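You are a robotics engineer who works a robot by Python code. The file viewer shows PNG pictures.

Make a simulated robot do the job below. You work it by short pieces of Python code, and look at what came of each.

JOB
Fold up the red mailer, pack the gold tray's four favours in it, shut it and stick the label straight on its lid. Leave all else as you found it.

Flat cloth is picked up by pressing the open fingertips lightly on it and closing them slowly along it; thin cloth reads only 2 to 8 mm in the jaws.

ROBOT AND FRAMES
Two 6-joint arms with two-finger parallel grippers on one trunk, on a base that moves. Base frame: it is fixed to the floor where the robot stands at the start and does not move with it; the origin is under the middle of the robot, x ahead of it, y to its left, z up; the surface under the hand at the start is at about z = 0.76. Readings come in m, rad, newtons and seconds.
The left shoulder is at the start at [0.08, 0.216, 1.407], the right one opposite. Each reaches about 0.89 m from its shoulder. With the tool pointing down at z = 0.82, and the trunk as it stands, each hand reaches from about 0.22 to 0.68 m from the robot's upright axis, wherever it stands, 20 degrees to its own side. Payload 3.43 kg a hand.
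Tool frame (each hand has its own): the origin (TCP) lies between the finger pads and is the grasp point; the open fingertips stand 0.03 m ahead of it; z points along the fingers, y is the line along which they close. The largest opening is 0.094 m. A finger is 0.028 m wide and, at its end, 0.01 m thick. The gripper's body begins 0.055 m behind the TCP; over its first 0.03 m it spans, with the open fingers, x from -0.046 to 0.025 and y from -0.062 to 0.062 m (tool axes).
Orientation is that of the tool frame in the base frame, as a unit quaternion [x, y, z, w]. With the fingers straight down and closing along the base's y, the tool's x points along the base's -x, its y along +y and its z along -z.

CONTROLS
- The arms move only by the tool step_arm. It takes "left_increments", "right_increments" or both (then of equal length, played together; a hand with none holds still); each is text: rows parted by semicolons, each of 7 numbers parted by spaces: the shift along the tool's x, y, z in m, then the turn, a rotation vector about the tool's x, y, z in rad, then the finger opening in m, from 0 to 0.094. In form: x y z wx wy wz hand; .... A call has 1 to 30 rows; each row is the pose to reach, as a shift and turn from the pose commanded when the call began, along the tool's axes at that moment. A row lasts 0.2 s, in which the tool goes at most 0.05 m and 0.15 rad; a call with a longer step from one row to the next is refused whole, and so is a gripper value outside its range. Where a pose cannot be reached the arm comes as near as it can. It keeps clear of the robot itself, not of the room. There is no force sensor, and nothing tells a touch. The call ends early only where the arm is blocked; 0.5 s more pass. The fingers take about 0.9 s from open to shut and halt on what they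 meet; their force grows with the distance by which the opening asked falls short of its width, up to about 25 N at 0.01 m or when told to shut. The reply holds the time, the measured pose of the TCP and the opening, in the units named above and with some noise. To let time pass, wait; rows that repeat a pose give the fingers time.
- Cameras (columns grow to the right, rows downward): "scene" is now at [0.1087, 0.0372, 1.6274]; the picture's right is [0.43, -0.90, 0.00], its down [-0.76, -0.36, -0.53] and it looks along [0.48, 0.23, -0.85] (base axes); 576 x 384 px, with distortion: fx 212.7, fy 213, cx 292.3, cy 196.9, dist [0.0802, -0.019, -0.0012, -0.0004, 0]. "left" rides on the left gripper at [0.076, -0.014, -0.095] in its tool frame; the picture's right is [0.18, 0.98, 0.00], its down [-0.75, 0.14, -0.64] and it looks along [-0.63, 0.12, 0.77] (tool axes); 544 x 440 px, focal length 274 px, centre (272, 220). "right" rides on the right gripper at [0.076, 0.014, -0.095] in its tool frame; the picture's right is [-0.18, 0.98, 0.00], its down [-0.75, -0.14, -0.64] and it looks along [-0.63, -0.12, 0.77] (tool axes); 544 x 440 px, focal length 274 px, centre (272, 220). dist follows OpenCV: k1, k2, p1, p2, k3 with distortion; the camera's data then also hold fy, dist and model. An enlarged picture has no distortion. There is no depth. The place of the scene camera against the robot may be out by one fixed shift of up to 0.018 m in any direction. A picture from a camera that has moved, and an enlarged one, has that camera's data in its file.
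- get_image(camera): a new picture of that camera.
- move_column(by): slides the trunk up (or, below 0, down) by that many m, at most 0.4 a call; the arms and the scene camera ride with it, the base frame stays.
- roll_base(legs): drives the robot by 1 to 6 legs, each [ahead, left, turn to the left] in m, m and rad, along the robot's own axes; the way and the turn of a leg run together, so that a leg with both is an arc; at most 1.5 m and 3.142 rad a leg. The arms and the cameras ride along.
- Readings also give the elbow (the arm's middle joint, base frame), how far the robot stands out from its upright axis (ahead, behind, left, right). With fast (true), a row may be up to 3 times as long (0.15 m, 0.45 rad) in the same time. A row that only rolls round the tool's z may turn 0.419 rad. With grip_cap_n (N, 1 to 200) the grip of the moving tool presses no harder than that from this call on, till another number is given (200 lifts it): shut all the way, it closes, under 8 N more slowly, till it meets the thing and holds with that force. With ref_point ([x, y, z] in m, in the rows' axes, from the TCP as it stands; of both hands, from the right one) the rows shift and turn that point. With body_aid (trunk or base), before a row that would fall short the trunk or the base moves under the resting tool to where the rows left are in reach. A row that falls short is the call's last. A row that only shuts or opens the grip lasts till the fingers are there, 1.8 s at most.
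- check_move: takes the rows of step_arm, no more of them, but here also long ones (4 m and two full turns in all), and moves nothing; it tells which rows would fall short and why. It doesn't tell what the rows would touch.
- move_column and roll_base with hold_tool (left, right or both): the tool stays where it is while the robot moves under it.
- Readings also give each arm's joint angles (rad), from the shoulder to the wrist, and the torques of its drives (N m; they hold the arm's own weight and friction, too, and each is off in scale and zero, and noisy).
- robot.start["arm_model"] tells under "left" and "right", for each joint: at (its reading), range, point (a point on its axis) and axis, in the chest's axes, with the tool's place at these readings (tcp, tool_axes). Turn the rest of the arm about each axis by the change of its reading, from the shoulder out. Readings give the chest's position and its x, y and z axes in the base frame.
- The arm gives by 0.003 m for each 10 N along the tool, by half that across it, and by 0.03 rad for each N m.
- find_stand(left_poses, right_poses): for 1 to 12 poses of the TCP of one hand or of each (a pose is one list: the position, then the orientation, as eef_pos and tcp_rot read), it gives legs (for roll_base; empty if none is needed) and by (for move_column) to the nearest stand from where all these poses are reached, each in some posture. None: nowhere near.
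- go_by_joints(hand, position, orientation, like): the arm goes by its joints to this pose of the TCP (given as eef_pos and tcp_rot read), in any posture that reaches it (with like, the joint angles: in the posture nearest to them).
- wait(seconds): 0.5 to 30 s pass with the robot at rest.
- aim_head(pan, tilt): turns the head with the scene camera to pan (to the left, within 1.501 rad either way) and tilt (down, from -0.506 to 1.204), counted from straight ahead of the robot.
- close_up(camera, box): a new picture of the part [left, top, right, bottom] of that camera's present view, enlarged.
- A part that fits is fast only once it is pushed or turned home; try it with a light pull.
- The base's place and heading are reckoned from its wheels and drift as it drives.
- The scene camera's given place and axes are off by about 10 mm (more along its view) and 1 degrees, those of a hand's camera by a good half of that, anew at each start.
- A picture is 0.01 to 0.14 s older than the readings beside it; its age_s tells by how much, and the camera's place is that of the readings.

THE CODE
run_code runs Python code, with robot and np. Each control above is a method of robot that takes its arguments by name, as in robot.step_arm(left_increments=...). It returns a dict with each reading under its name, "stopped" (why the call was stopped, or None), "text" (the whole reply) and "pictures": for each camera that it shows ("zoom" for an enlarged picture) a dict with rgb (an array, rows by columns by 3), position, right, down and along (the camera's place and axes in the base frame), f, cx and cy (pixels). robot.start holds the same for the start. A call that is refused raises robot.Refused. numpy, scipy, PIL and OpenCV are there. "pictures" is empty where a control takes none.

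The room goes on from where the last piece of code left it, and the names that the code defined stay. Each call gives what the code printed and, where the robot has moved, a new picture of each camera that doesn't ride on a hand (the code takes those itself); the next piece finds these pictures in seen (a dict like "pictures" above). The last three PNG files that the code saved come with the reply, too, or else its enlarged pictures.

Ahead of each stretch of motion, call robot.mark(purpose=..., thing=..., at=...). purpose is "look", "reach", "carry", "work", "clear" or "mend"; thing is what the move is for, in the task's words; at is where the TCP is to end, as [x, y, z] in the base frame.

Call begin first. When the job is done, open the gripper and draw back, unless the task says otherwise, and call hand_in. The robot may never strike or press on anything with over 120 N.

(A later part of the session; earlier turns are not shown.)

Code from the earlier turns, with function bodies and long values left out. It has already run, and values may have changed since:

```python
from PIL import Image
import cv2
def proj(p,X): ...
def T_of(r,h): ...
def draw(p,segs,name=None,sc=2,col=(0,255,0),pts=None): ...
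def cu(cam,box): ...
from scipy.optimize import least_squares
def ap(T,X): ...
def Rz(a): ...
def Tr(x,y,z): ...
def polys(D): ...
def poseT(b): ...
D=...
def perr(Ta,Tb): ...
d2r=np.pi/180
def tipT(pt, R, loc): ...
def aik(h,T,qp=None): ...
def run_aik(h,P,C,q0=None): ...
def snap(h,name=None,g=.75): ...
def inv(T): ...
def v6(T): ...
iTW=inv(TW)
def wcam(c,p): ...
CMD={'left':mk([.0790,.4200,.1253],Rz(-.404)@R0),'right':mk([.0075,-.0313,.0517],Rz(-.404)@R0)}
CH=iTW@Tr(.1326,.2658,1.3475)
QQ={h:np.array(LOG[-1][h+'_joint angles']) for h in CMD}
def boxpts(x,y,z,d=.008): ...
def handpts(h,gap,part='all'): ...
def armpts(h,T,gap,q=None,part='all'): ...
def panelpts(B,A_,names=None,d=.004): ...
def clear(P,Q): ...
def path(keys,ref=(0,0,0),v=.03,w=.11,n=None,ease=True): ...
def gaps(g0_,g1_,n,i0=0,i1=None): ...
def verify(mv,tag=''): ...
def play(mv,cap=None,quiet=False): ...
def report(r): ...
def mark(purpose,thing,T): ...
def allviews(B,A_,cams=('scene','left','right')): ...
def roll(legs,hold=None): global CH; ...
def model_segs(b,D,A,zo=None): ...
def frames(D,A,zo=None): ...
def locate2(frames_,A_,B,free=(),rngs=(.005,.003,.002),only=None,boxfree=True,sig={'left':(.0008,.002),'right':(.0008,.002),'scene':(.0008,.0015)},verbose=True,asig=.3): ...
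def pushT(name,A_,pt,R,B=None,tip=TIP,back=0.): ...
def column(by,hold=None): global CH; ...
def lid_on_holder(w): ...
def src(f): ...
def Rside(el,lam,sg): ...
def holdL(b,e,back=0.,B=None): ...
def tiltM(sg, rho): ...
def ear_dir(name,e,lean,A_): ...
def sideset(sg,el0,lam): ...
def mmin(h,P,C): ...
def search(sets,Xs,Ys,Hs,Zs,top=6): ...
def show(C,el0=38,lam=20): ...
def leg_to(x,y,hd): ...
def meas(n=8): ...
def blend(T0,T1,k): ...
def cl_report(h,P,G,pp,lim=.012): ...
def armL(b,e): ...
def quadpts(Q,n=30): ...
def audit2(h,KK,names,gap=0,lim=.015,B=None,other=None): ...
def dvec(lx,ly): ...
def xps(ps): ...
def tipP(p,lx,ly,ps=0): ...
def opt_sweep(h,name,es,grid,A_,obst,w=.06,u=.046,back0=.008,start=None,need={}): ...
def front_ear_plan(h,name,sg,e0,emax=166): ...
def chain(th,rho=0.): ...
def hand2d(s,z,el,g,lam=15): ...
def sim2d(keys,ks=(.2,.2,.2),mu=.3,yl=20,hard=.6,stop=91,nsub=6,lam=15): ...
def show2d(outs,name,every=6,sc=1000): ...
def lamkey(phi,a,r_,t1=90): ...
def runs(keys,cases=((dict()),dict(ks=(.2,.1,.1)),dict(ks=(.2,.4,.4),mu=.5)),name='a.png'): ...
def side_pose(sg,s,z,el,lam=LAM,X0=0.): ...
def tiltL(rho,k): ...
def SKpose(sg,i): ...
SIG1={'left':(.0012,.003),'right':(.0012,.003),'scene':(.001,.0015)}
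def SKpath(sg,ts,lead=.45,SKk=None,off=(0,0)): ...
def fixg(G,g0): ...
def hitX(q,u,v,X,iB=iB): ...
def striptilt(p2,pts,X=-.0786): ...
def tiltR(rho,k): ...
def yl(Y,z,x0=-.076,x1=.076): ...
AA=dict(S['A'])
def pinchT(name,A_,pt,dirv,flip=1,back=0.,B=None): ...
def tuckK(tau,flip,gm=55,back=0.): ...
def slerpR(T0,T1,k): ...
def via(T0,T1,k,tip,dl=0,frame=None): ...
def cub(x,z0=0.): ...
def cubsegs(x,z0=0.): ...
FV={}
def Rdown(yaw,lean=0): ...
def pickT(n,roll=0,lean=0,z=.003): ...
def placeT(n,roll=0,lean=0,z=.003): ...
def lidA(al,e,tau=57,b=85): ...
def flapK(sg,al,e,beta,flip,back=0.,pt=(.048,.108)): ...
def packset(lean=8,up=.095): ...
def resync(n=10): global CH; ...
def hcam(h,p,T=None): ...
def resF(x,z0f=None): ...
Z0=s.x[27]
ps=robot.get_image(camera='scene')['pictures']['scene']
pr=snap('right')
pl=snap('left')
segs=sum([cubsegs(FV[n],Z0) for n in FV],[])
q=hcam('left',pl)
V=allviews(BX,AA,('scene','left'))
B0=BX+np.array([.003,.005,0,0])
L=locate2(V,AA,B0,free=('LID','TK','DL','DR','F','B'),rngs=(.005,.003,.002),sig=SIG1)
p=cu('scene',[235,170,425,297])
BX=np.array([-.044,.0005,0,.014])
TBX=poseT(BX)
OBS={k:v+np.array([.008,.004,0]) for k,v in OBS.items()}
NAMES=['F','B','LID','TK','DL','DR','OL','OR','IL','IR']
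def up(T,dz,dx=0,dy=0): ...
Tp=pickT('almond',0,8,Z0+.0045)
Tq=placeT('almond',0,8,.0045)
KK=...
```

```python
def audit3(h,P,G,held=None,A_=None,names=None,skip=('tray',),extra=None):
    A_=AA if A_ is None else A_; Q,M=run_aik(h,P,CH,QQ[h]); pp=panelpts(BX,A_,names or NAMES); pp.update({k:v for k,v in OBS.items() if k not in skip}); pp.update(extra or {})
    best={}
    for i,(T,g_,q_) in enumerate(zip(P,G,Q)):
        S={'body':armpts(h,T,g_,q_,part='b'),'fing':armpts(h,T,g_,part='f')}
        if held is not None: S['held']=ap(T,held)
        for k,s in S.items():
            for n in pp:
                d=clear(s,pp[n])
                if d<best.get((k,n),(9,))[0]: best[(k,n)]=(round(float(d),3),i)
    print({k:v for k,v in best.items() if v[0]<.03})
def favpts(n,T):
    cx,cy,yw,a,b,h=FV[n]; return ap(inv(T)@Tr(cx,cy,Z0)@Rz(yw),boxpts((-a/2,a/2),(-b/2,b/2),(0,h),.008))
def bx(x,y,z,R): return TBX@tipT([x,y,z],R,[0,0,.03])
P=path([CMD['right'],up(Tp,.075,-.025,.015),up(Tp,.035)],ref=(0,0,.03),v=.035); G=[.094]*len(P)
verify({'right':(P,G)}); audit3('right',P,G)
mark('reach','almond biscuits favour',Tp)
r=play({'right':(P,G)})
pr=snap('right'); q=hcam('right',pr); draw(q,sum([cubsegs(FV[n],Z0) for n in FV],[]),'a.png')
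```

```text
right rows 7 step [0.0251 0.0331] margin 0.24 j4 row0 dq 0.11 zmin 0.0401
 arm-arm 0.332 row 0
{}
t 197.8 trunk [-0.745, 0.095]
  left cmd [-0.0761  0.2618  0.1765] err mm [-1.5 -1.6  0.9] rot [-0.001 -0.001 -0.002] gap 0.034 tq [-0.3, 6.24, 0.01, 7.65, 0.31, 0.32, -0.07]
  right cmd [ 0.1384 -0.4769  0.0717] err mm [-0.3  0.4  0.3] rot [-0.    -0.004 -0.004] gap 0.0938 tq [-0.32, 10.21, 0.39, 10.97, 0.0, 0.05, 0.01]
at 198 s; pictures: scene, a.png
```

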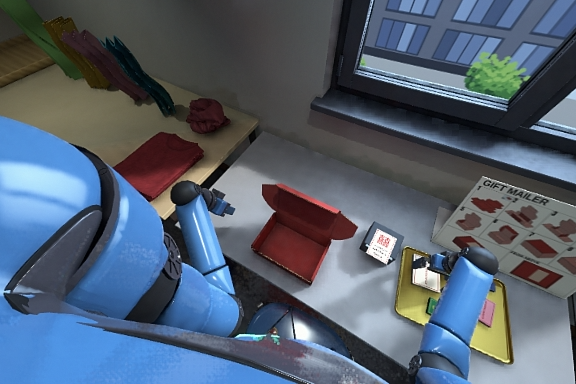

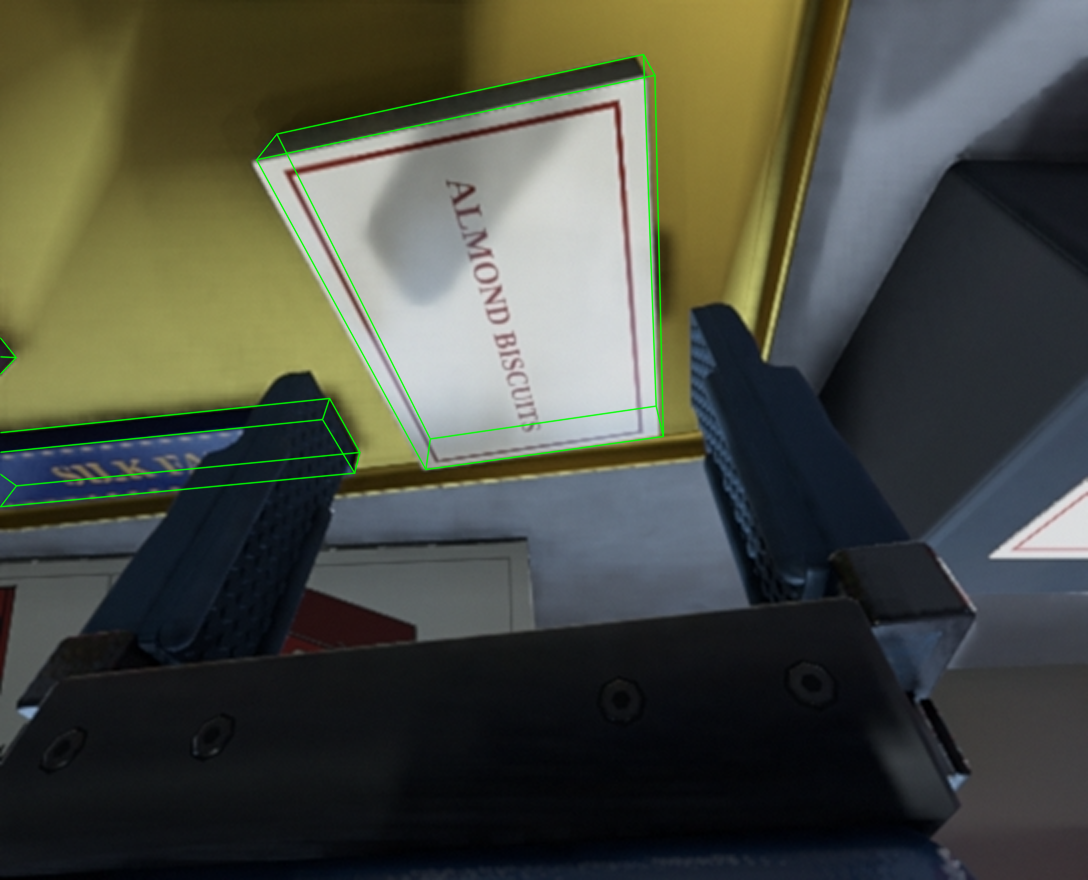

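```python
from scipy.ndimage import map_coordinates, gaussian_filter
def edgepts(q,A3,B3,rng=5,n=25,t0=.1,t1=.9,mask=None):
    im=gaussian_filter(q['rgb'].astype(float),(.6,.6,0)); out=[]
    ts=np.linspace(t0,t1,n); uv=proj(q,np.outer(1-ts,A3)+np.outer(ts,B3)); d=uv[-1]-uv[0]; d/=np.linalg.norm(d); nn=np.array([-d[1],d[0]]); s=np.arange(-rng,rng+.01,.25)
    for t,u in zip(ts,uv):
        if not(rng<u[0]<im.shape[1]-rng and rng<u[1]<im.shape[0]-rng): continue
        if mask is not None and mask[int(u[1]),int(u[0])]: continue
        pr_=np.mean([[map_coordinates(im[...,c],[u[1]+nn[1]*s+d[1]*k-.5,u[0]+nn[0]*s+d[0]*k-.5],order=1) for c in range(3)] for k in(-1,0,1)],0)
        g=np.linalg.norm(np.gradient(pr_,axis=1),axis=0); i=g.argmax()
        if 2<i<len(s)-3 and g[i]>1.5:
            w=np.clip(g-.6*g[i],0,None)*(np.abs(s-s[i])<1.6); out.append(u+nn*(w@s)/w.sum())
    return np.array(out).reshape(-1,2)
def linedist(q,A3,B3,U):
    a,b=proj(q,np.array([A3,B3])); d=(b-a)/np.linalg.norm(b-a); return (U-a)@np.array([-d[1],d[0]])
FM=np.zeros((440,544),np.uint8)
def fitfav(n,q,z0=None,rng=3,sides=range(4),prior=(.004,.004,.05,.002,.002)):
    x0=FV[n].copy(); z0=Z0 if z0 is None else z0; x=x0.copy()
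    for it in range(2):
        t,_=cub(x,z0); E=[edgepts(q,t[i],t[(i+1)%4],rng) for i in range(4)]
        def res(v):
            t,_=cub(np.r_[v,x0[5]],z0); o=np.concatenate([linedist(q,t[i],t[(i+1)%4],E[i]) for i in sides]); return np.r_[np.sign(o)*np.sqrt(np.log1p((o/.3)**2)),(v-x0[:5])/np.array(prior)]
        s=least_squares(res,x[:5],x_scale='jac'); x=np.r_[s.x,x0[5]]
    print(n,[len(e) for e in E],'med',np.median(np.abs(s.fun)).round(2),x,'d mm',((x-x0)*1000).round(1)); return x
Tm=meas(10)['right']; print(perr(CMD['right'],Tm))
xa=fitfav('almond',hcam('right',pr)); xb=fitfav('almond',hcam('right',pr,Tm))
# finger tips overlay
segs=[ap(CMD['right'],[[-.014,s*.0469,.03],[.014,s*.0469,.03],[.014,s*.0469,.0],[-.014,s*.0469,0],[-.014,s*.0469,.03]]) for s in(1,-1)]
draw(hcam('right',pr),segs+cubsegs(xa,Z0),'a.png')
```

```text
[-0.0012  0.0018  0.0013  0.003  -0.0012 -0.0022]
almond [25, 25, 25, 25] med 0.36 [ 0.1428 -0.4774  0.1881  0.1138  0.0885  0.0155] d mm [ 0.3 -1.3  6.6  0.2 -0.4  0. ]
almond [25, 25, 25, 25] med 0.42 [ 0.1427 -0.4755  0.1851  0.1151  0.0894  0.0155] d mm [0.3 0.6 3.6 1.5 0.4 0. ]
at 198 s; pictures: a.png
```

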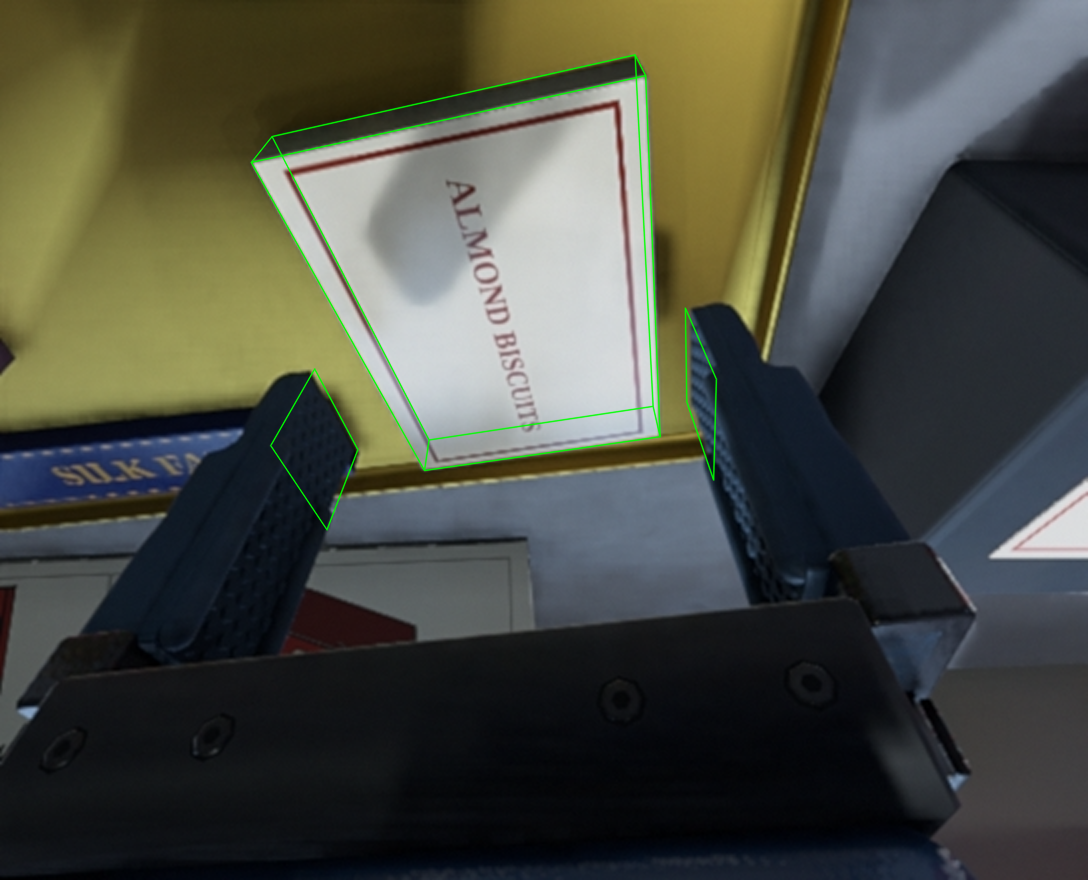

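```python
FV['almond']=xa
Tp=pickT('almond',0,8,Z0+.0045); Tq=placeT('almond',0,8,.0048)
P=path([CMD['right'],up(Tp,.018),Tp],ref=(0,0,.03),v=.012); G=[.094]*len(P)
P+=[Tp]; G+=[.07]
verify({'right':(P,G)})
mark('reach','almond biscuits favour',Tp)
r=play({'right':(P,G)},cap=14)
pr=snap('right'); draw(hcam('right',pr),cubsegs(xa,Z0),'a.png')
Hd=favpts('almond',Tp); R8=Rdown(0,8)
K=[Tp,up(Tp,.035,-.003),bx(.11,-.425,.105,Rdown(.13,8)),bx(.01,-.26,.122,Rdown(.05,8)),bx(-.005,-.06,.12,R8),bx(.002,.04,.098,R8),up(Tq,.035),Tq]
P=path(K,ref=(0,0,.03),v=.04); G=[.07]*len(P); verify({'right':(P,G)}); audit3('right',P,[.089]*len(P),Hd)
```

```text
right rows 6 step [0.008  0.0033] margin 0.55 j4 row0 dq 0.03 zmin 0.0051
 arm-arm 0.363 row 0
t 200.1 trunk [-0.745, 0.095]
  left cmd [-0.0761  0.2618  0.1765] err mm [-1.9 -1.5  1. ] rot [-0.001 -0.001 -0.002] gap 0.034 tq [0.18, 6.51, 0.13, 7.66, 0.32, 0.3, -0.02]
  right cmd [ 0.1387 -0.4782  0.0367] err mm [-0.6 -1.7 -1. ] rot [-0.001 -0.002 -0.001] gap 0.0887 tq [0.39, 10.44, 0.21, 9.71, 0.14, 0.01, 0.0]
 right rows 23 step [0.0392 0.016 ] margin 0.20 j4 row13 dq 0.16 zmin 0.0029
 arm-arm 0.090 row 18
{('body', 'IL'): (0.025, 22), ('fing', 'OL'): (0.017, 21), ('fing', 'IL'): (0.011, 21), ('held', 'F'): (0.028, 22), ('held', 'B'): (0.022, 22), ('held', 'IL'): (0.028, 22)}
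at 200 s; pictures: scene, a.png
```

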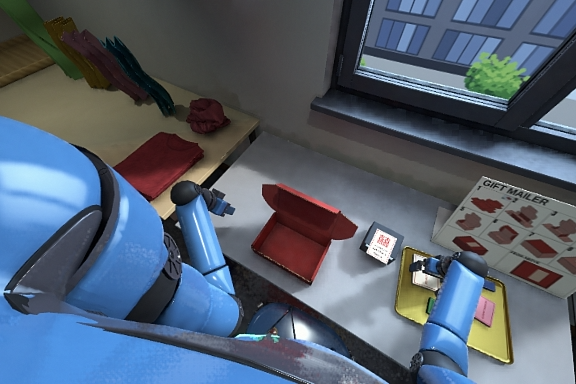

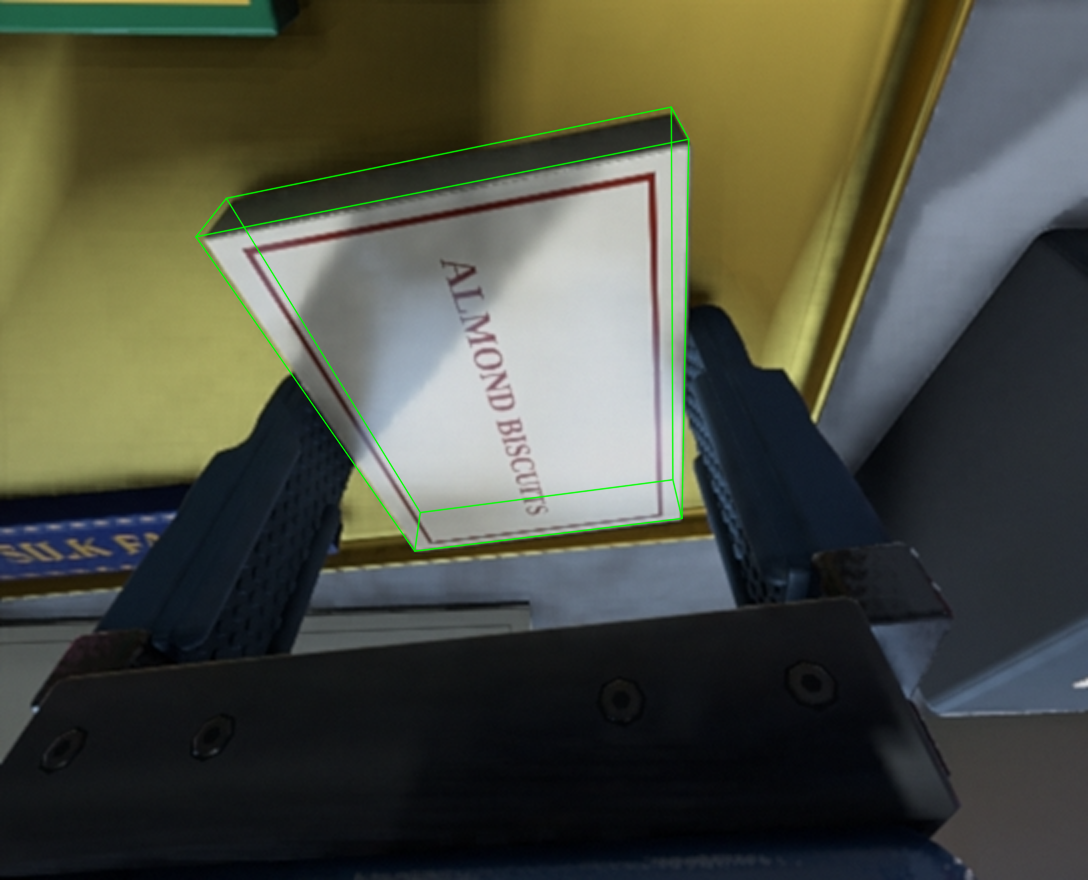

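```python
K=[Tp,up(Tp,.035,-.003),bx(.11,-.425,.105,Rdown(.13,8)),bx(.01,-.26,.122,Rdown(.05,8)),bx(-.005,-.06,.12,R8),bx(.002,.04,.1,R8),up(Tq,.06)]
P=path(K,ref=(0,0,.03),v=.04); G=[.07]*len(P); verify({'right':(P,G)}); audit3('right',P,[.089]*len(P),Hd)
mark('carry','almond biscuits favour',Tq)
r=play({'right':(P,G)})
pr=snap('right'); M_=CMD['right']@inv(Tp); draw(hcam('right',pr),[ap(M_,s) for s in cubsegs(xa,Z0)]+model_segs(BX,D,AA),'a.png')
```

```text
right rows 21 step [0.0387 0.0162] margin 0.20 j4 row13 dq 0.15 zmin 0.0303
 arm-arm 0.090 row 18
{('fing', 'OL'): (0.017, 20), ('fing', 'IL'): (0.011, 20), ('held', 'B'): (0.027, 20), ('held', 'IL'): (0.028, 20), ('held', 'LID'): (0.029, 20)}
t 204.2 trunk [-0.745, 0.095]
  left cmd [-0.0761  0.2618  0.1765] err mm [-1.8 -1.3  0.8] rot [-0.001 -0.001 -0.002] gap 0.034 tq [0.25, 6.95, 0.02, 7.49, 0.4, 0.24, -0.02]
  right cmd [-0.0459  0.0505  0.0945] err mm [ -4.4 -58.1  48. ] rot [-0.001 -0.001 -0.003] gap 0.0886 tq [0.05, 13.09, 0.01, 11.25, -0.14, 0.07, 0.0]
at 204 s; pictures: scene, a.png
```

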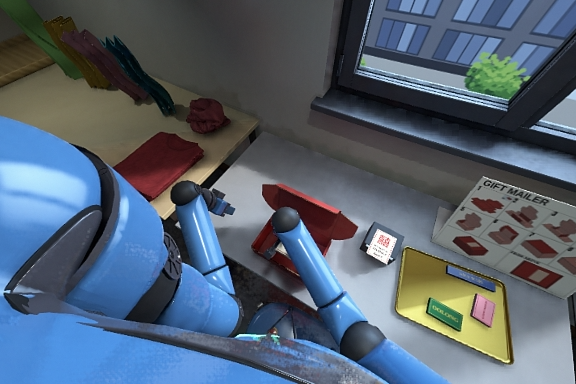

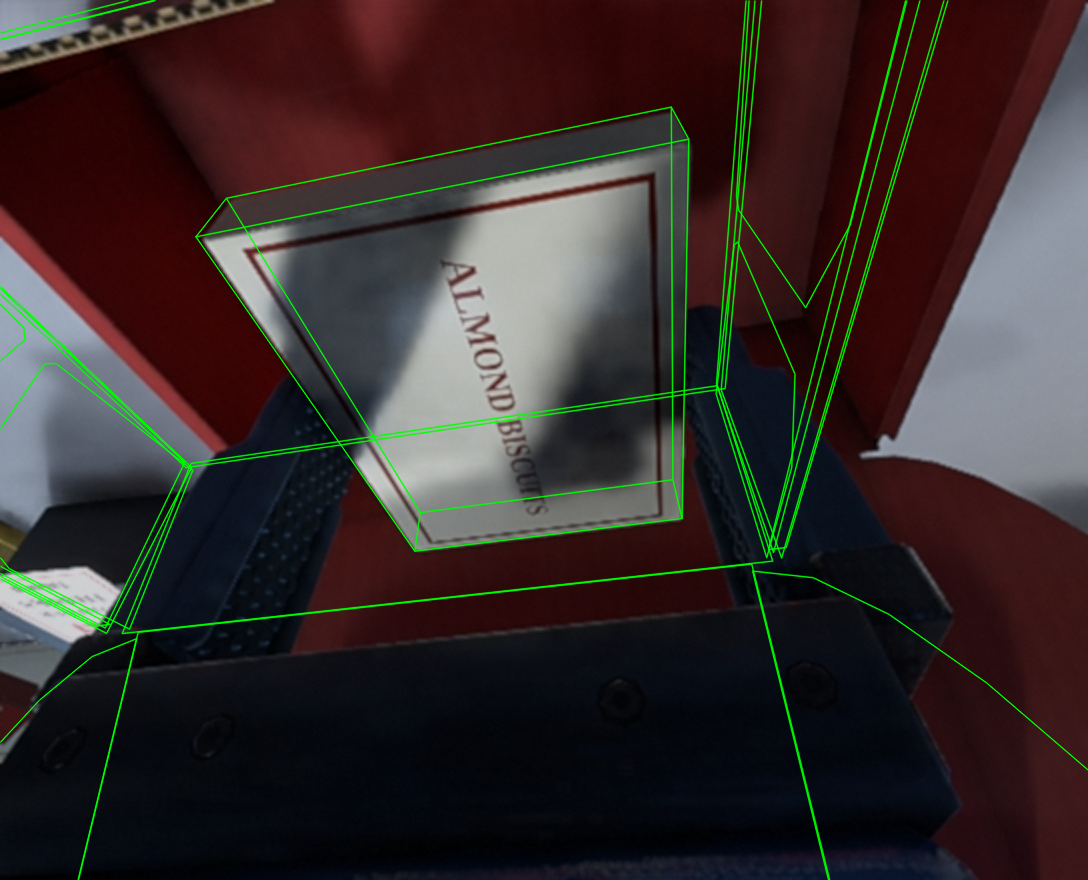

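```python
Tm=meas(12)['right']; print(perr(Tm,iTW@T_of(r,'right'))); CMD['right']=Tm.copy(); print(ap(inv(TBX),ap(Tm,[0,0,.03])))
def chk(h,Ts,g=.07):
    iC=inv(CMD[h]); s='; '.join(' '.join('%.5f'%x for x in np.r_[v6(iC@T),g]) for T in Ts)
    return robot.check_move(**{h+'_increments':s})['text']
for x,y,z,ro,le in [(0,-.02,.005,0,8),(0,0,.005,0,8),(0,.02,.005,0,8),(0,.05,.005,0,8),(0,.05,.005,90,8),(0,.05,.1,90,8),(0,.05,.005,-90,-15),(0,.05,.1,-90,-15),(.03,.02,.02,-90,0),(-.03,-.02,.02,-90,0),(-.03,-.04,.1,-90,0)]:
    T=bx(x,y,z,Rdown(ro*d2r,le)); q,m=aik('right',inv(CH)@T,QQ['right'])
    print((x,y,z,ro,le),q.round(2),m.min().round(2),chk('right',[T])[:260].replace('\n',' | '))
```

```text
[-0.     -0.0007 -0.0008 -0.0028 -0.0025 -0.0038]
[-0.0022 -0.0073  0.1136]
(0, -0.02, 0.005, 0, 8) [-0.97  0.3   0.    1.14 -0.12 -1.37  1.06] 0.63 every row is in reach
(0, 0, 0.005, 0, 8) [-1.    0.36  0.    1.05 -0.12 -1.35  1.09] 0.66 right hand would fall short: row 1 (row 1: the arm would meet the robot's body; short by 0.083 m and 0.0 rad; no clear posture reaches the last pose from here; it does with the base 0.0 m ahead and 0.1 to the left; it does with the tool turned by [0.087, 0.244
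(0, 0.02, 0.005, 0, 8) [-1.02  0.42  0.    0.95 -0.13 -1.31  1.11] 0.69 right hand would fall short: row 1 (row 1: the arm would meet the robot's body; short by 0.108 m and 0.0 rad; no clear posture reaches the last pose from here; it does with the base 0.0 m ahead and 0.1 to the left; it does with the tool turned by [0.087, 0.244
(0, 0.05, 0.005, 0, 8) [-1.04  0.54  0.    0.76 -0.13 -1.24  1.15] 0.72 right hand would fall short: row 1 (row 1: the arm would meet the robot's body; short by 0.121 m and 0.0 rad; no clear posture reaches the last pose from here; it does with the base 0.0 m ahead and 0.1 to the left; it does with the tool turned by [0.244, 0.105
(0, 0.05, 0.005, 90, 8) [-0.96  0.48  0.    0.86  0.08 -1.22 -0.57] 0.78 every row is in reach
(0, 0.05, 0.1, 90, 8) [-0.96  0.42  0.    1.26  0.07 -1.56 -0.54] 0.44 every row is in reach
(0, 0.05, 0.005, -90, -15) [-0.93  0.39  0.    0.98  0.16 -1.16  2.52] 0.48 every row is in reach
(0, 0.05, 0.1, -90, -15) [-0.93  0.35  0.    1.36  0.14 -1.48  2.57] 0.43 every row is in reach
(0.03, 0.02, 0.02, -90, 0) [-0.91  0.54  0.    0.82  0.   -1.36  2.55] 0.45 every row is in reach
(-0.03, -0.02, 0.02, -90, 0) [-0.97  0.29  0.    1.21  0.   -1.5   2.61] 0.39 every row is in reach
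(-0.03, -0.04, 0.1, -90, 0) [-0.95  0.23  0.    1.55  0.   -1.78  2.59] 0.23 every row is in reach
at 204 s; pictures: scene
```

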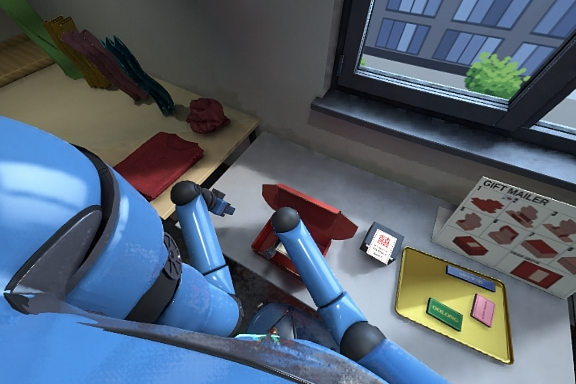

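```python
PL_={'almond':(.004,-.044,0),'sweets':(.008,.052,0),'oolong':(-.028,-.044,.0155),'fan':(.035,-.024,.0155)}
Tq=placeT('almond',0,8,.0050)
K=[CMD['right'],bx(.002,-.036,.085,R8),up(Tq,.03),up(Tq,.008),Tq]
P=path(K,ref=(0,0,.03),v=.024); G=[.07]*len(P); verify({'right':(P,G)}); audit3('right',P,[.094]*len(P),Hd); print(chk('right',P))
mark('carry','almond biscuits favour',Tq)
r=play({'right':(P,G)})
pr=snap('right'); M_=CMD['right']@inv(Tp); draw(hcam('right',pr),[ap(M_,s) for s in cubsegs(xa,Z0)]+model_segs(BX,D,AA),'a.png')
for n,ro,le in [('sweets',0,8),('oolong',90,8),('oolong',-90,0),('fan',90,8),('fan',-90,0)]:
    for dz in(0,.1):
        T=up(pickT(n,ro,le,Z0+.004),dz); q,m=aik('right',inv(CH)@T,QQ['right']); T2=up(placeT(n,90 if n=='sweets' else ro,le,.004),dz); q2,m2=aik('right',inv(CH)@T2,QQ['right'])
        print(n,ro,le,dz,q.round(2),m.min().round(2),'|',q2.round(2),m2.min().round(2))
```

```text
right rows 7 step [0.0202 0.0012] margin 0.31 j4 row0 dq 0.07 zmin 0.0031
 arm-arm 0.111 row 0
{('fing', 'OR'): (0.021, 6), ('fing', 'IR'): (0.015, 6), ('held', 'F'): (0.029, 6), ('held', 'B'): (0.021, 6)}
every row is in reach
t 205.9 trunk [-0.745, 0.095]
  left cmd [-0.0761  0.2618  0.1765] err mm [-1.8 -1.3  1. ] rot [-0.001 -0.001 -0.002] gap 0.034 tq [0.44, 6.96, -0.09, 7.24, 0.38, 0.4, -0.02]
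  right cmd [-0.0436 -0.0435  0.0347] err mm [ 1.9 -2.4 -0.3] rot [-0.005 -0.001 -0.001] gap 0.0887 tq [-0.4, 11.13, 0.26, 9.85, -0.2, 0.08, 0.02]
sweets 0 8 0 [ 0.65  0.31  0.    1.13  0.07 -1.32 -0.49] 0.69 | [-0.94  0.51  0.    0.81  0.08 -1.2  -0.58] 0.78
sweets 0 8 0.1 [ 0.65  0.29  0.    1.48  0.06 -1.65 -0.47] 0.36 | [-0.94  0.44  0.    1.24  0.07 -1.56 -0.55] 0.44
oolong 90 8 0 [ 0.56  0.07  0.    1.45  0.12 -1.59 -2.05] 0.42 | [-0.89  0.15  0.    1.4   0.08 -1.43 -0.61] 0.58
oolong 90 8 0.1 [ 0.56  0.07  0.    1.77  0.13 -1.9  -2.01] 0.11 | [-0.89  0.15  0.    1.7   0.08 -1.74 -0.59] 0.26
oolong -90 0 0 [ 0.48  0.03  0.    1.51 -0.   -1.54  1.17] 0.47 | [-0.94  0.23  0.    1.3   0.   -1.53  2.58] 0.43
oolong -90 0 0.1 [ 0.48  0.03  0.    1.82 -0.   -1.85  1.17] 0.16 | [-0.94  0.23  0.    1.61  0.   -1.84  2.58] 0.17
fan 90 8 0 [ 0.51  0.83  0.    0.22  0.13 -1.13  4.11] -1.11 | [-0.81  0.32  0.    1.16  0.09 -1.37 -0.71] 0.63
fan 90 8 0.1 [ 0.51  0.63  0.    0.93  0.12 -1.63 -2.11] 0.37 | [-0.81  0.3   0.    1.5   0.09 -1.69 -0.68] 0.31
fan -90 0 0 [ 0.46  0.73  0.    0.42 -0.   -1.15  1.08] 0.38 | [-0.85  0.4   0.    1.04  0.   -1.44  2.49] 0.51
fan -90 0 0.1 [ 0.46  0.56  0.    1.05 -0.   -1.62  1.08] 0.39 | [-0.85  0.38  0.    1.39  0.   -1.77  2.49] 0.23
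at 206 s; pictures: scene, a.png
```

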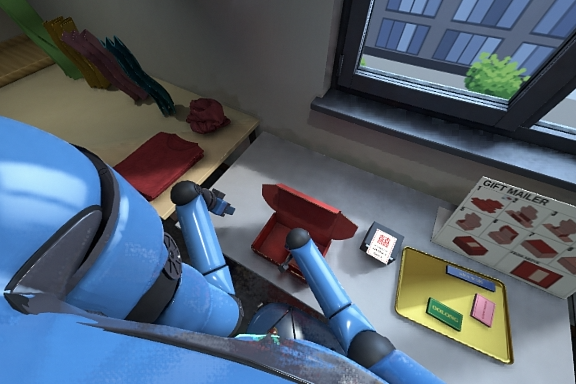

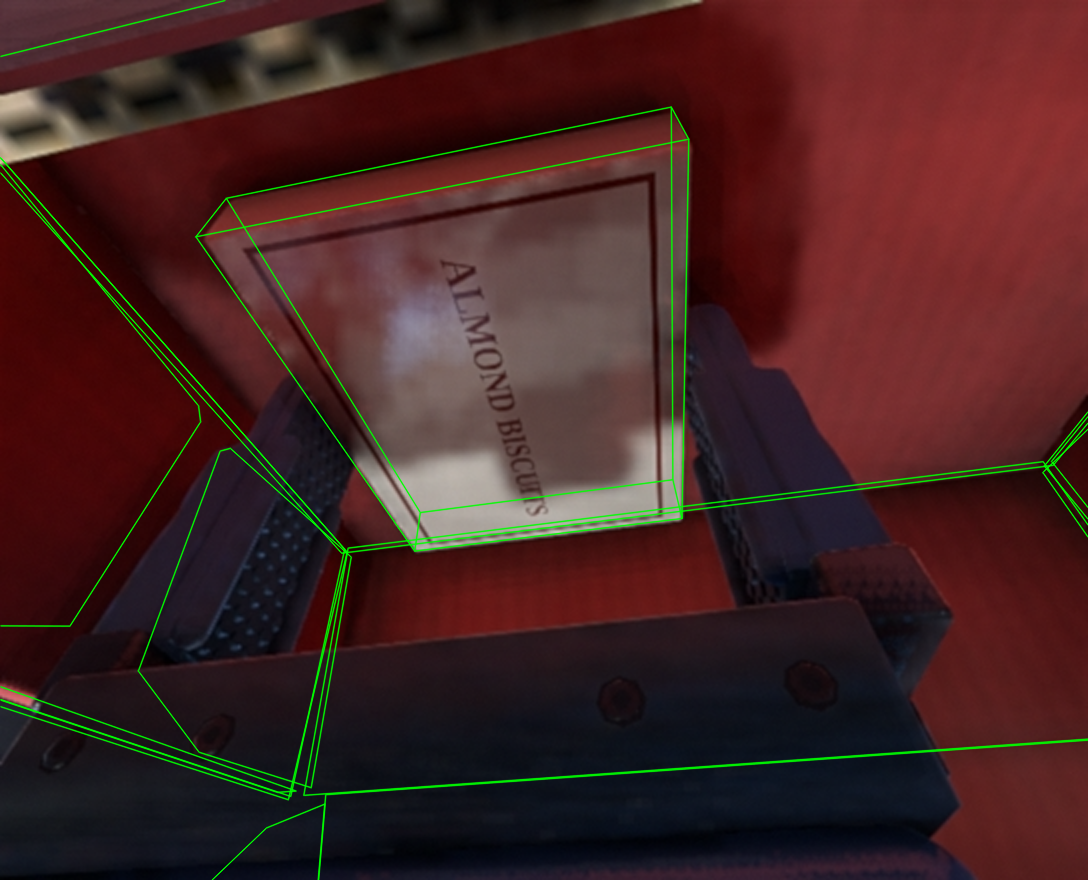

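```python
def safe(h,P,G):
    for i in range(0,len(P),30):
        t=chk(h,P[i:i+30]) if i==0 else chk(h,P[i::2][:30])
        if 'every row' not in t: print('CHECK',i,t[:400]); return False
    return True
T0=CMD['right'].copy(); Tp=pickT('sweets',0,8,Z0+.004)
K=[T0,up(T0,.045),bx(-.003,-.06,.108,R8),bx(.0,-.24,.118,Rdown(-.02,10)),bx(.07,-.48,.1,Rdown(-.06,10)),up(Tp,.062,-.012,.035),up(Tp,.032)]
P=path(K,ref=(0,0,.03),v=.042); n=len(P); G=gaps(.094,.074,n,8,16)
verify({'right':(P,G)}); audit3('right',P,G,skip=())
if safe('right',P,G):
    mark('clear','almond biscuits favour',up(T0,.1)); r=play({'right':([T0]+P[:3],[.094]+G[:3])},quiet=True) if False else play({'right':([T0],[.094])},quiet=True)
    mark('reach','wedding sweets favour',Tp); r=play({'right':(P,G)})
    pr=snap('right'); q=hcam('right',pr); xs=fitfav('sweets',q,rng=5); draw(q,cubsegs(xs,Z0)+cubsegs(FV['fan'],Z0)+cubsegs(FV['oolong'],Z0),'a.png')
    p=cu('scene',[235,170,425,297]); draw(wcam('scene',p),[],'b.png')
```

```text
right rows 22 step [0.0446 0.0151] margin 0.23 j4 row5 dq 0.16 zmin 0.0286
 arm-arm 0.128 row 3
{('fing', 'OR'): (0.02, 1), ('fing', 'IR'): (0.015, 1), ('fing', 'tray'): (0.002, 21)}
t 211.5 trunk [-0.745, 0.095]
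  left cmd [-0.0761  0.2618  0.1765] err mm [-1.5 -1.9  1.1] rot [-0.001 -0.001 -0.002] gap 0.034 tq [-0.28, 6.29, 0.27, 7.43, 0.26, 0.38, -0.03]
  right cmd [ 0.1141 -0.6625  0.0682] err mm [ 0.6 -5.2  1.1] rot [ 0.    -0.    -0.004] gap 0.0739 tq [-0.4, 12.61, -0.02, 10.88, -0.02, 0.13, 0.09]
sweets [25, 25, 13, 24] med 0.29 [ 0.1178 -0.6602 -0.0835  0.0843  0.0535  0.0116] d mm [-0.5  2.7  5.1  0.5 -0.8  0. ]
at 211 s; pictures: scene, a.png, b.png
```

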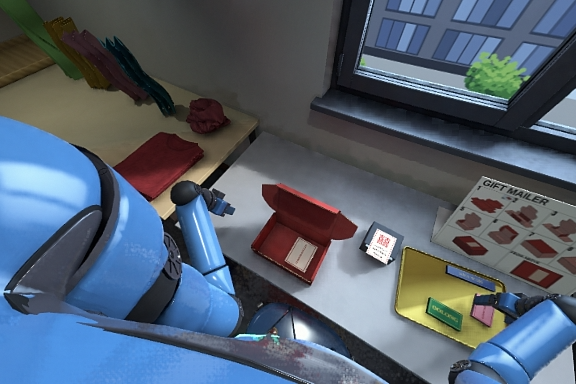

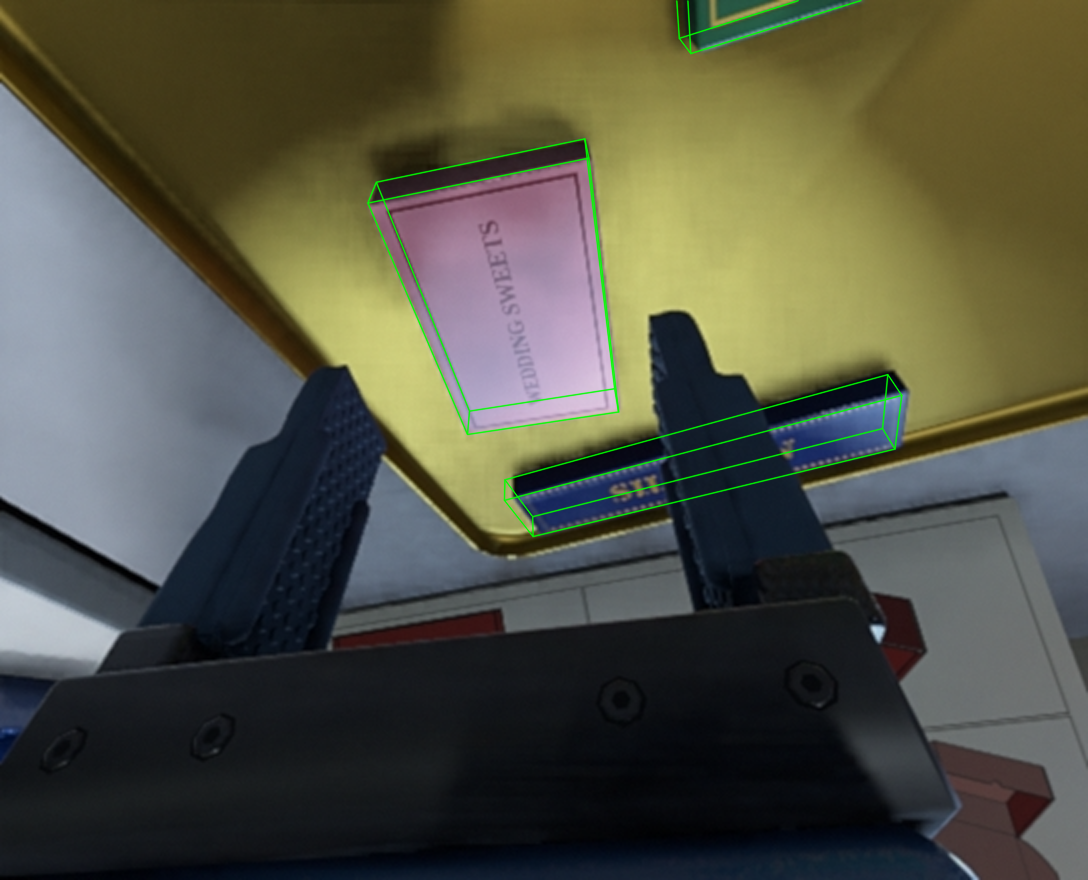

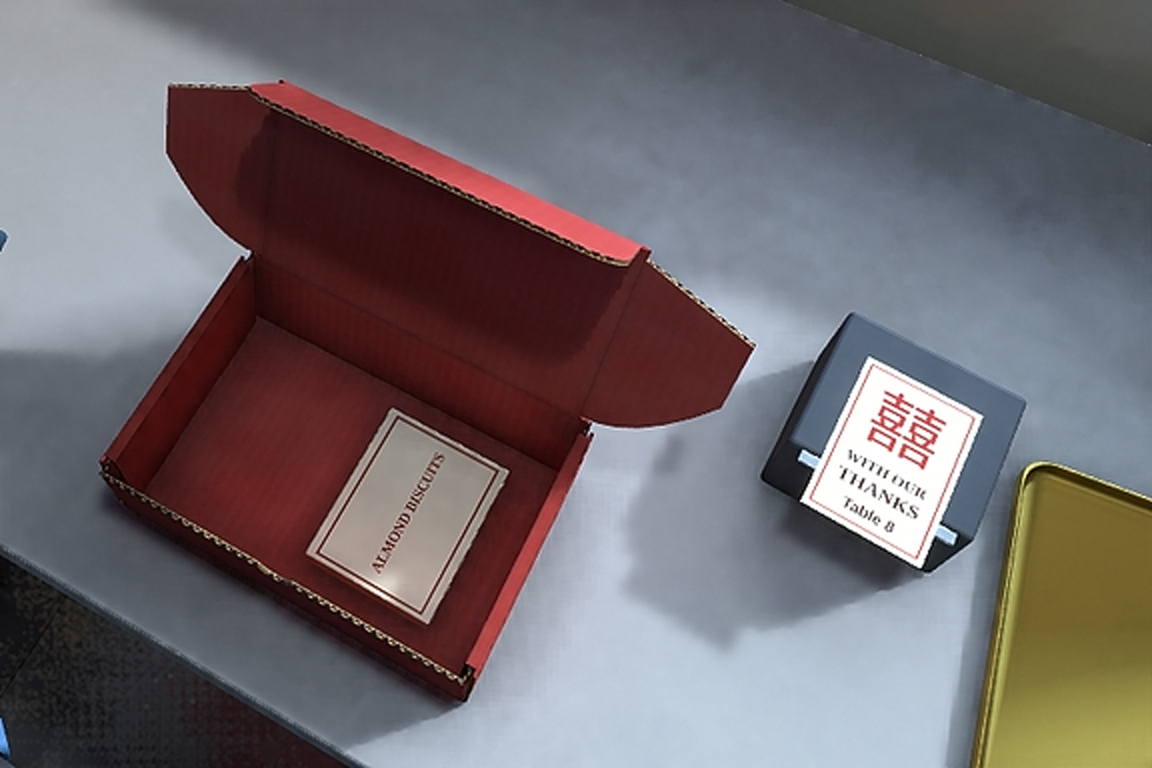

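```python
FV['sweets']=xs; Tp=pickT('sweets',0,8,Z0+.0038); Tq=placeT('sweets',90,8,.0043)
P=path([CMD['right'],Tp],ref=(0,0,.03),v=.016); G=[.074]*len(P); P+=[Tp]; G+=[.035]
mark('reach','wedding sweets favour',Tp); r=play({'right':(P,G)},cap=14)
pr=snap('right'); draw(hcam('right',pr),cubsegs(xs,Z0),'a.png')
Hd=favpts('sweets',Tp); R9=Rdown(90*d2r,8)
ALM={'almond':ap(TBX@Tr(.004,-.044,0),boxpts((-.057,.057),(-.0445,.0445),(0,.0155),.008))}
K=[Tp,up(Tp,.03,-.003,.008),bx(.08,-.5,.095,Rdown(.25,8)),bx(.015,-.26,.116,Rdown(.85,8)),bx(.003,-.06,.112,Rdown(1.4,8)),bx(.007,.035,.075,R9),up(Tq,.022),Tq]
P=path(K,ref=(0,0,.03),v=.042); G=[.035]*len(P); verify({'right':(P,G)}); audit3('right',P,[.066]*len(P),Hd,extra=ALM); print(safe('right',P,G))
```

```text
t 213.9 trunk [-0.745, 0.095]
  left cmd [-0.0761  0.2618  0.1765] err mm [-1.9 -1.5  1. ] rot [-0.001 -0.001 -0.002] gap 0.034 tq [0.02, 6.57, -0.03, 7.56, 0.38, 0.28, -0.08]
  right cmd [ 0.1136 -0.6598  0.036 ] err mm [-1.2 -5.3  2. ] rot [-0.007 -0.003 -0.001] gap 0.0544 tq [-0.29, 12.94, 0.21, 9.26, 0.07, 0.09, 0.0]
 right rows 25 step [0.0389 0.1079] margin 0.25 j4 row14 dq 0.16 zmin 0.0024
 arm-arm 0.146 row 23
{('body', 'TK'): (0.024, 22), ('fing', 'B'): (0.026, 24), ('held', 'IL'): (0.028, 24), ('held', 'OR'): (0.028, 17), ('held', 'IR'): (0.028, 17), ('held', 'almond'): (0.01, 24)}
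True
at 214 s; pictures: scene, a.png
```

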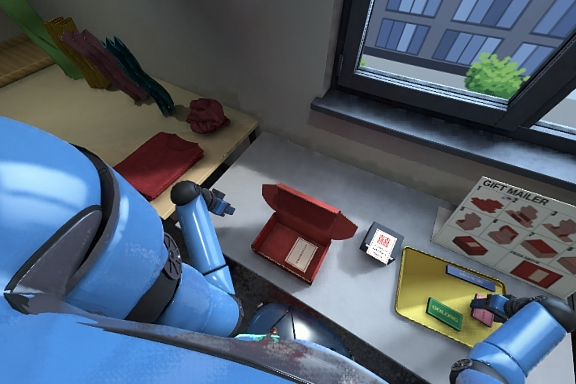

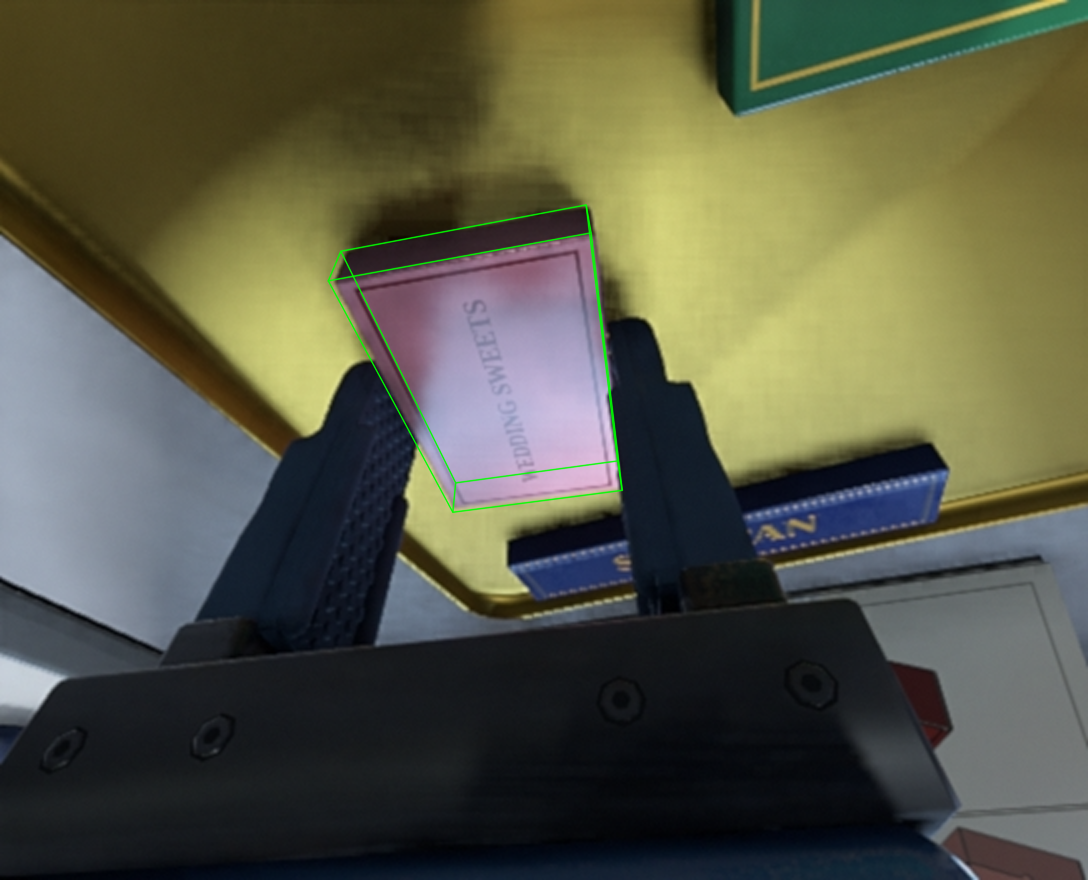

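```python
mark('carry','wedding sweets favour',Tq); r=play({'right':(P,G)})
pr=snap('right'); M_=CMD['right']@inv(Tp); draw(hcam('right',pr),[ap(M_,s) for s in cubsegs(xs,Z0)]+model_segs(BX,D,AA),'a.png')
T0=CMD['right'].copy(); Tp=pickT('oolong',90,0,Z0+.003)
K=[T0,up(T0,.04),bx(.003,.0,.1,R9),bx(.01,-.2,.112,Rdown(1.57,5)),bx(.06,-.43,.09,Rdown(1.57,2)),up(Tp,.055,0,.03),up(Tp,.03)]
P=path(K,ref=(0,0,.03),v=.042); n=len(P); G=gaps(.068,.076,n,9,12)
verify({'right':(P,G)}); audit3('right',P,G,skip=()); print(safe('right',P,G))
```

```text
t 219.3 trunk [-0.745, 0.095]
  left cmd [-0.0761  0.2618  0.1765] err mm [-2.7 -2.2  0.9] rot [-0.    -0.004  0.001] gap 0.034 tq [0.06, 6.79, 0.09, 7.39, 0.41, 0.33, -0.1]
  right cmd [-0.0367  0.0484  0.034 ] err mm [-0.3 -3.2  2.5] rot [-0.003 -0.004 -0.002] gap 0.0545 tq [-0.64, 14.29, 0.13, 7.77, -0.17, 0.07, 0.05]
 right rows 21 step [0.0393 0.016 ] margin 0.17 j4 row11 dq 0.19 zmin 0.0281
 arm-arm 0.142 row 1
{('body', 'TK'): (0.023, 1), ('fing', 'B'): (0.028, 0), ('fing', 'IR'): (0.029, 6), ('fing', 'tray'): (0.001, 20)}
True
at 219 s; pictures: scene, a.png
```

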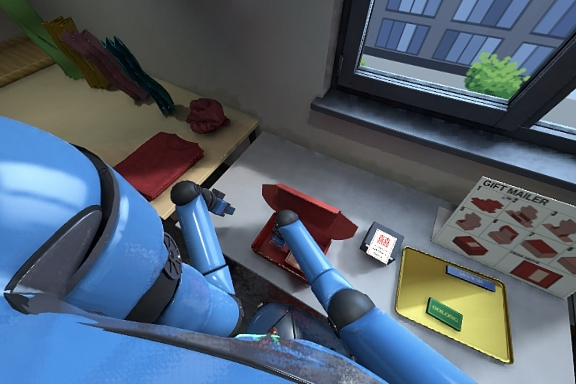

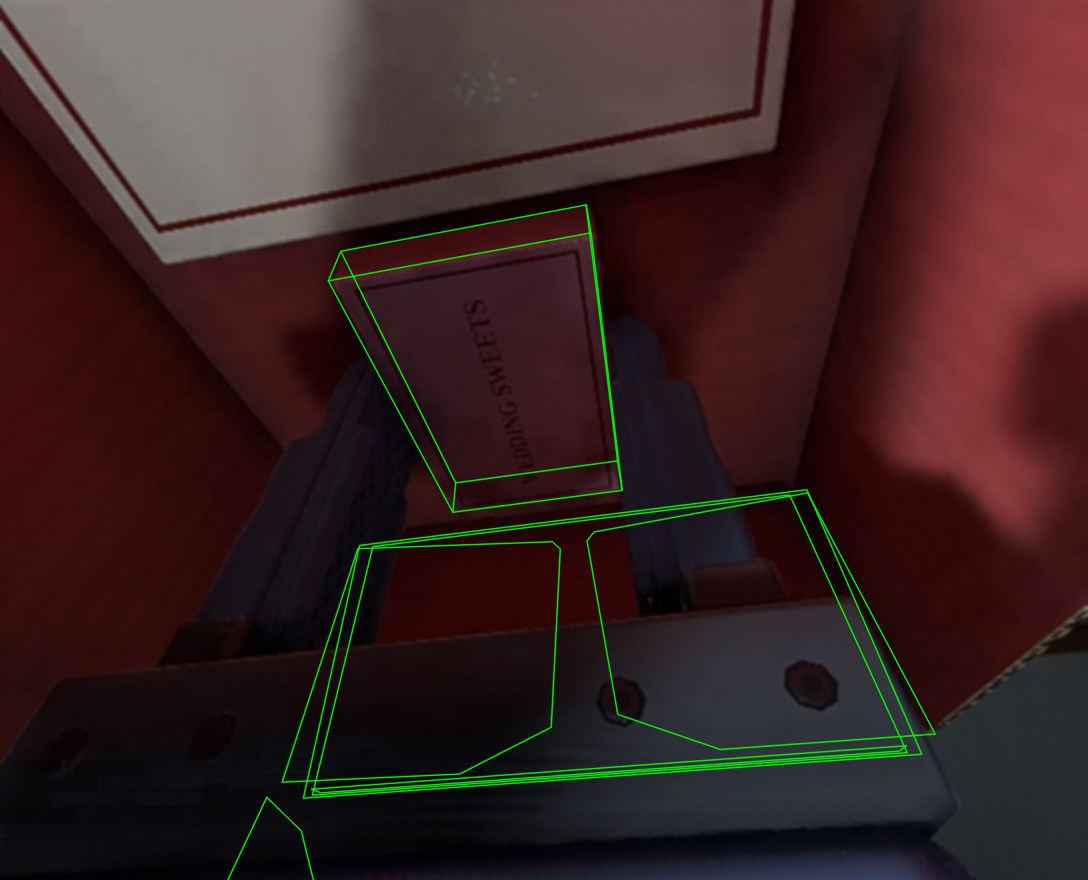

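```python
mark('clear','wedding sweets favour',up(T0,.1)); r=play({'right':([T0],[.068])},quiet=True)
mark('reach','oolong tea favour',Tp); r=play({'right':(P,G)})
pr=snap('right'); q=hcam('right',pr); xo=fitfav('oolong',q,rng=6); draw(q,cubsegs(xo,Z0)+cubsegs(FV['fan'],Z0),'a.png')
p=cu('scene',[235,170,425,297]); draw(wcam('scene',p),[],'b.png')
```

```text
t 224.8 trunk [-0.745, 0.095]
  left cmd [-0.0761  0.2618  0.1765] err mm [-2.4 -2.3  0.8] rot [ 0.002 -0.002  0.003] gap 0.034 tq [0.1, 6.26, 0.05, 7.32, 0.25, 0.35, -0.02]
  right cmd [ 0.037  -0.5565  0.0655] err mm [-2.  -4.4  2.3] rot [-0.002 -0.004 -0.004] gap 0.0762 tq [-0.5, 7.52, 0.41, 10.29, -0.16, -0.01, 0.03]
oolong [25, 0, 10, 25] med 0.15 [ 0.0384 -0.5608 -0.0017  0.0456  0.0983  0.0119] d mm [ 1.4 -4.3  3.2 -8.4 -0.5  0. ]
at 225 s; pictures: scene, a.png, b.png
```

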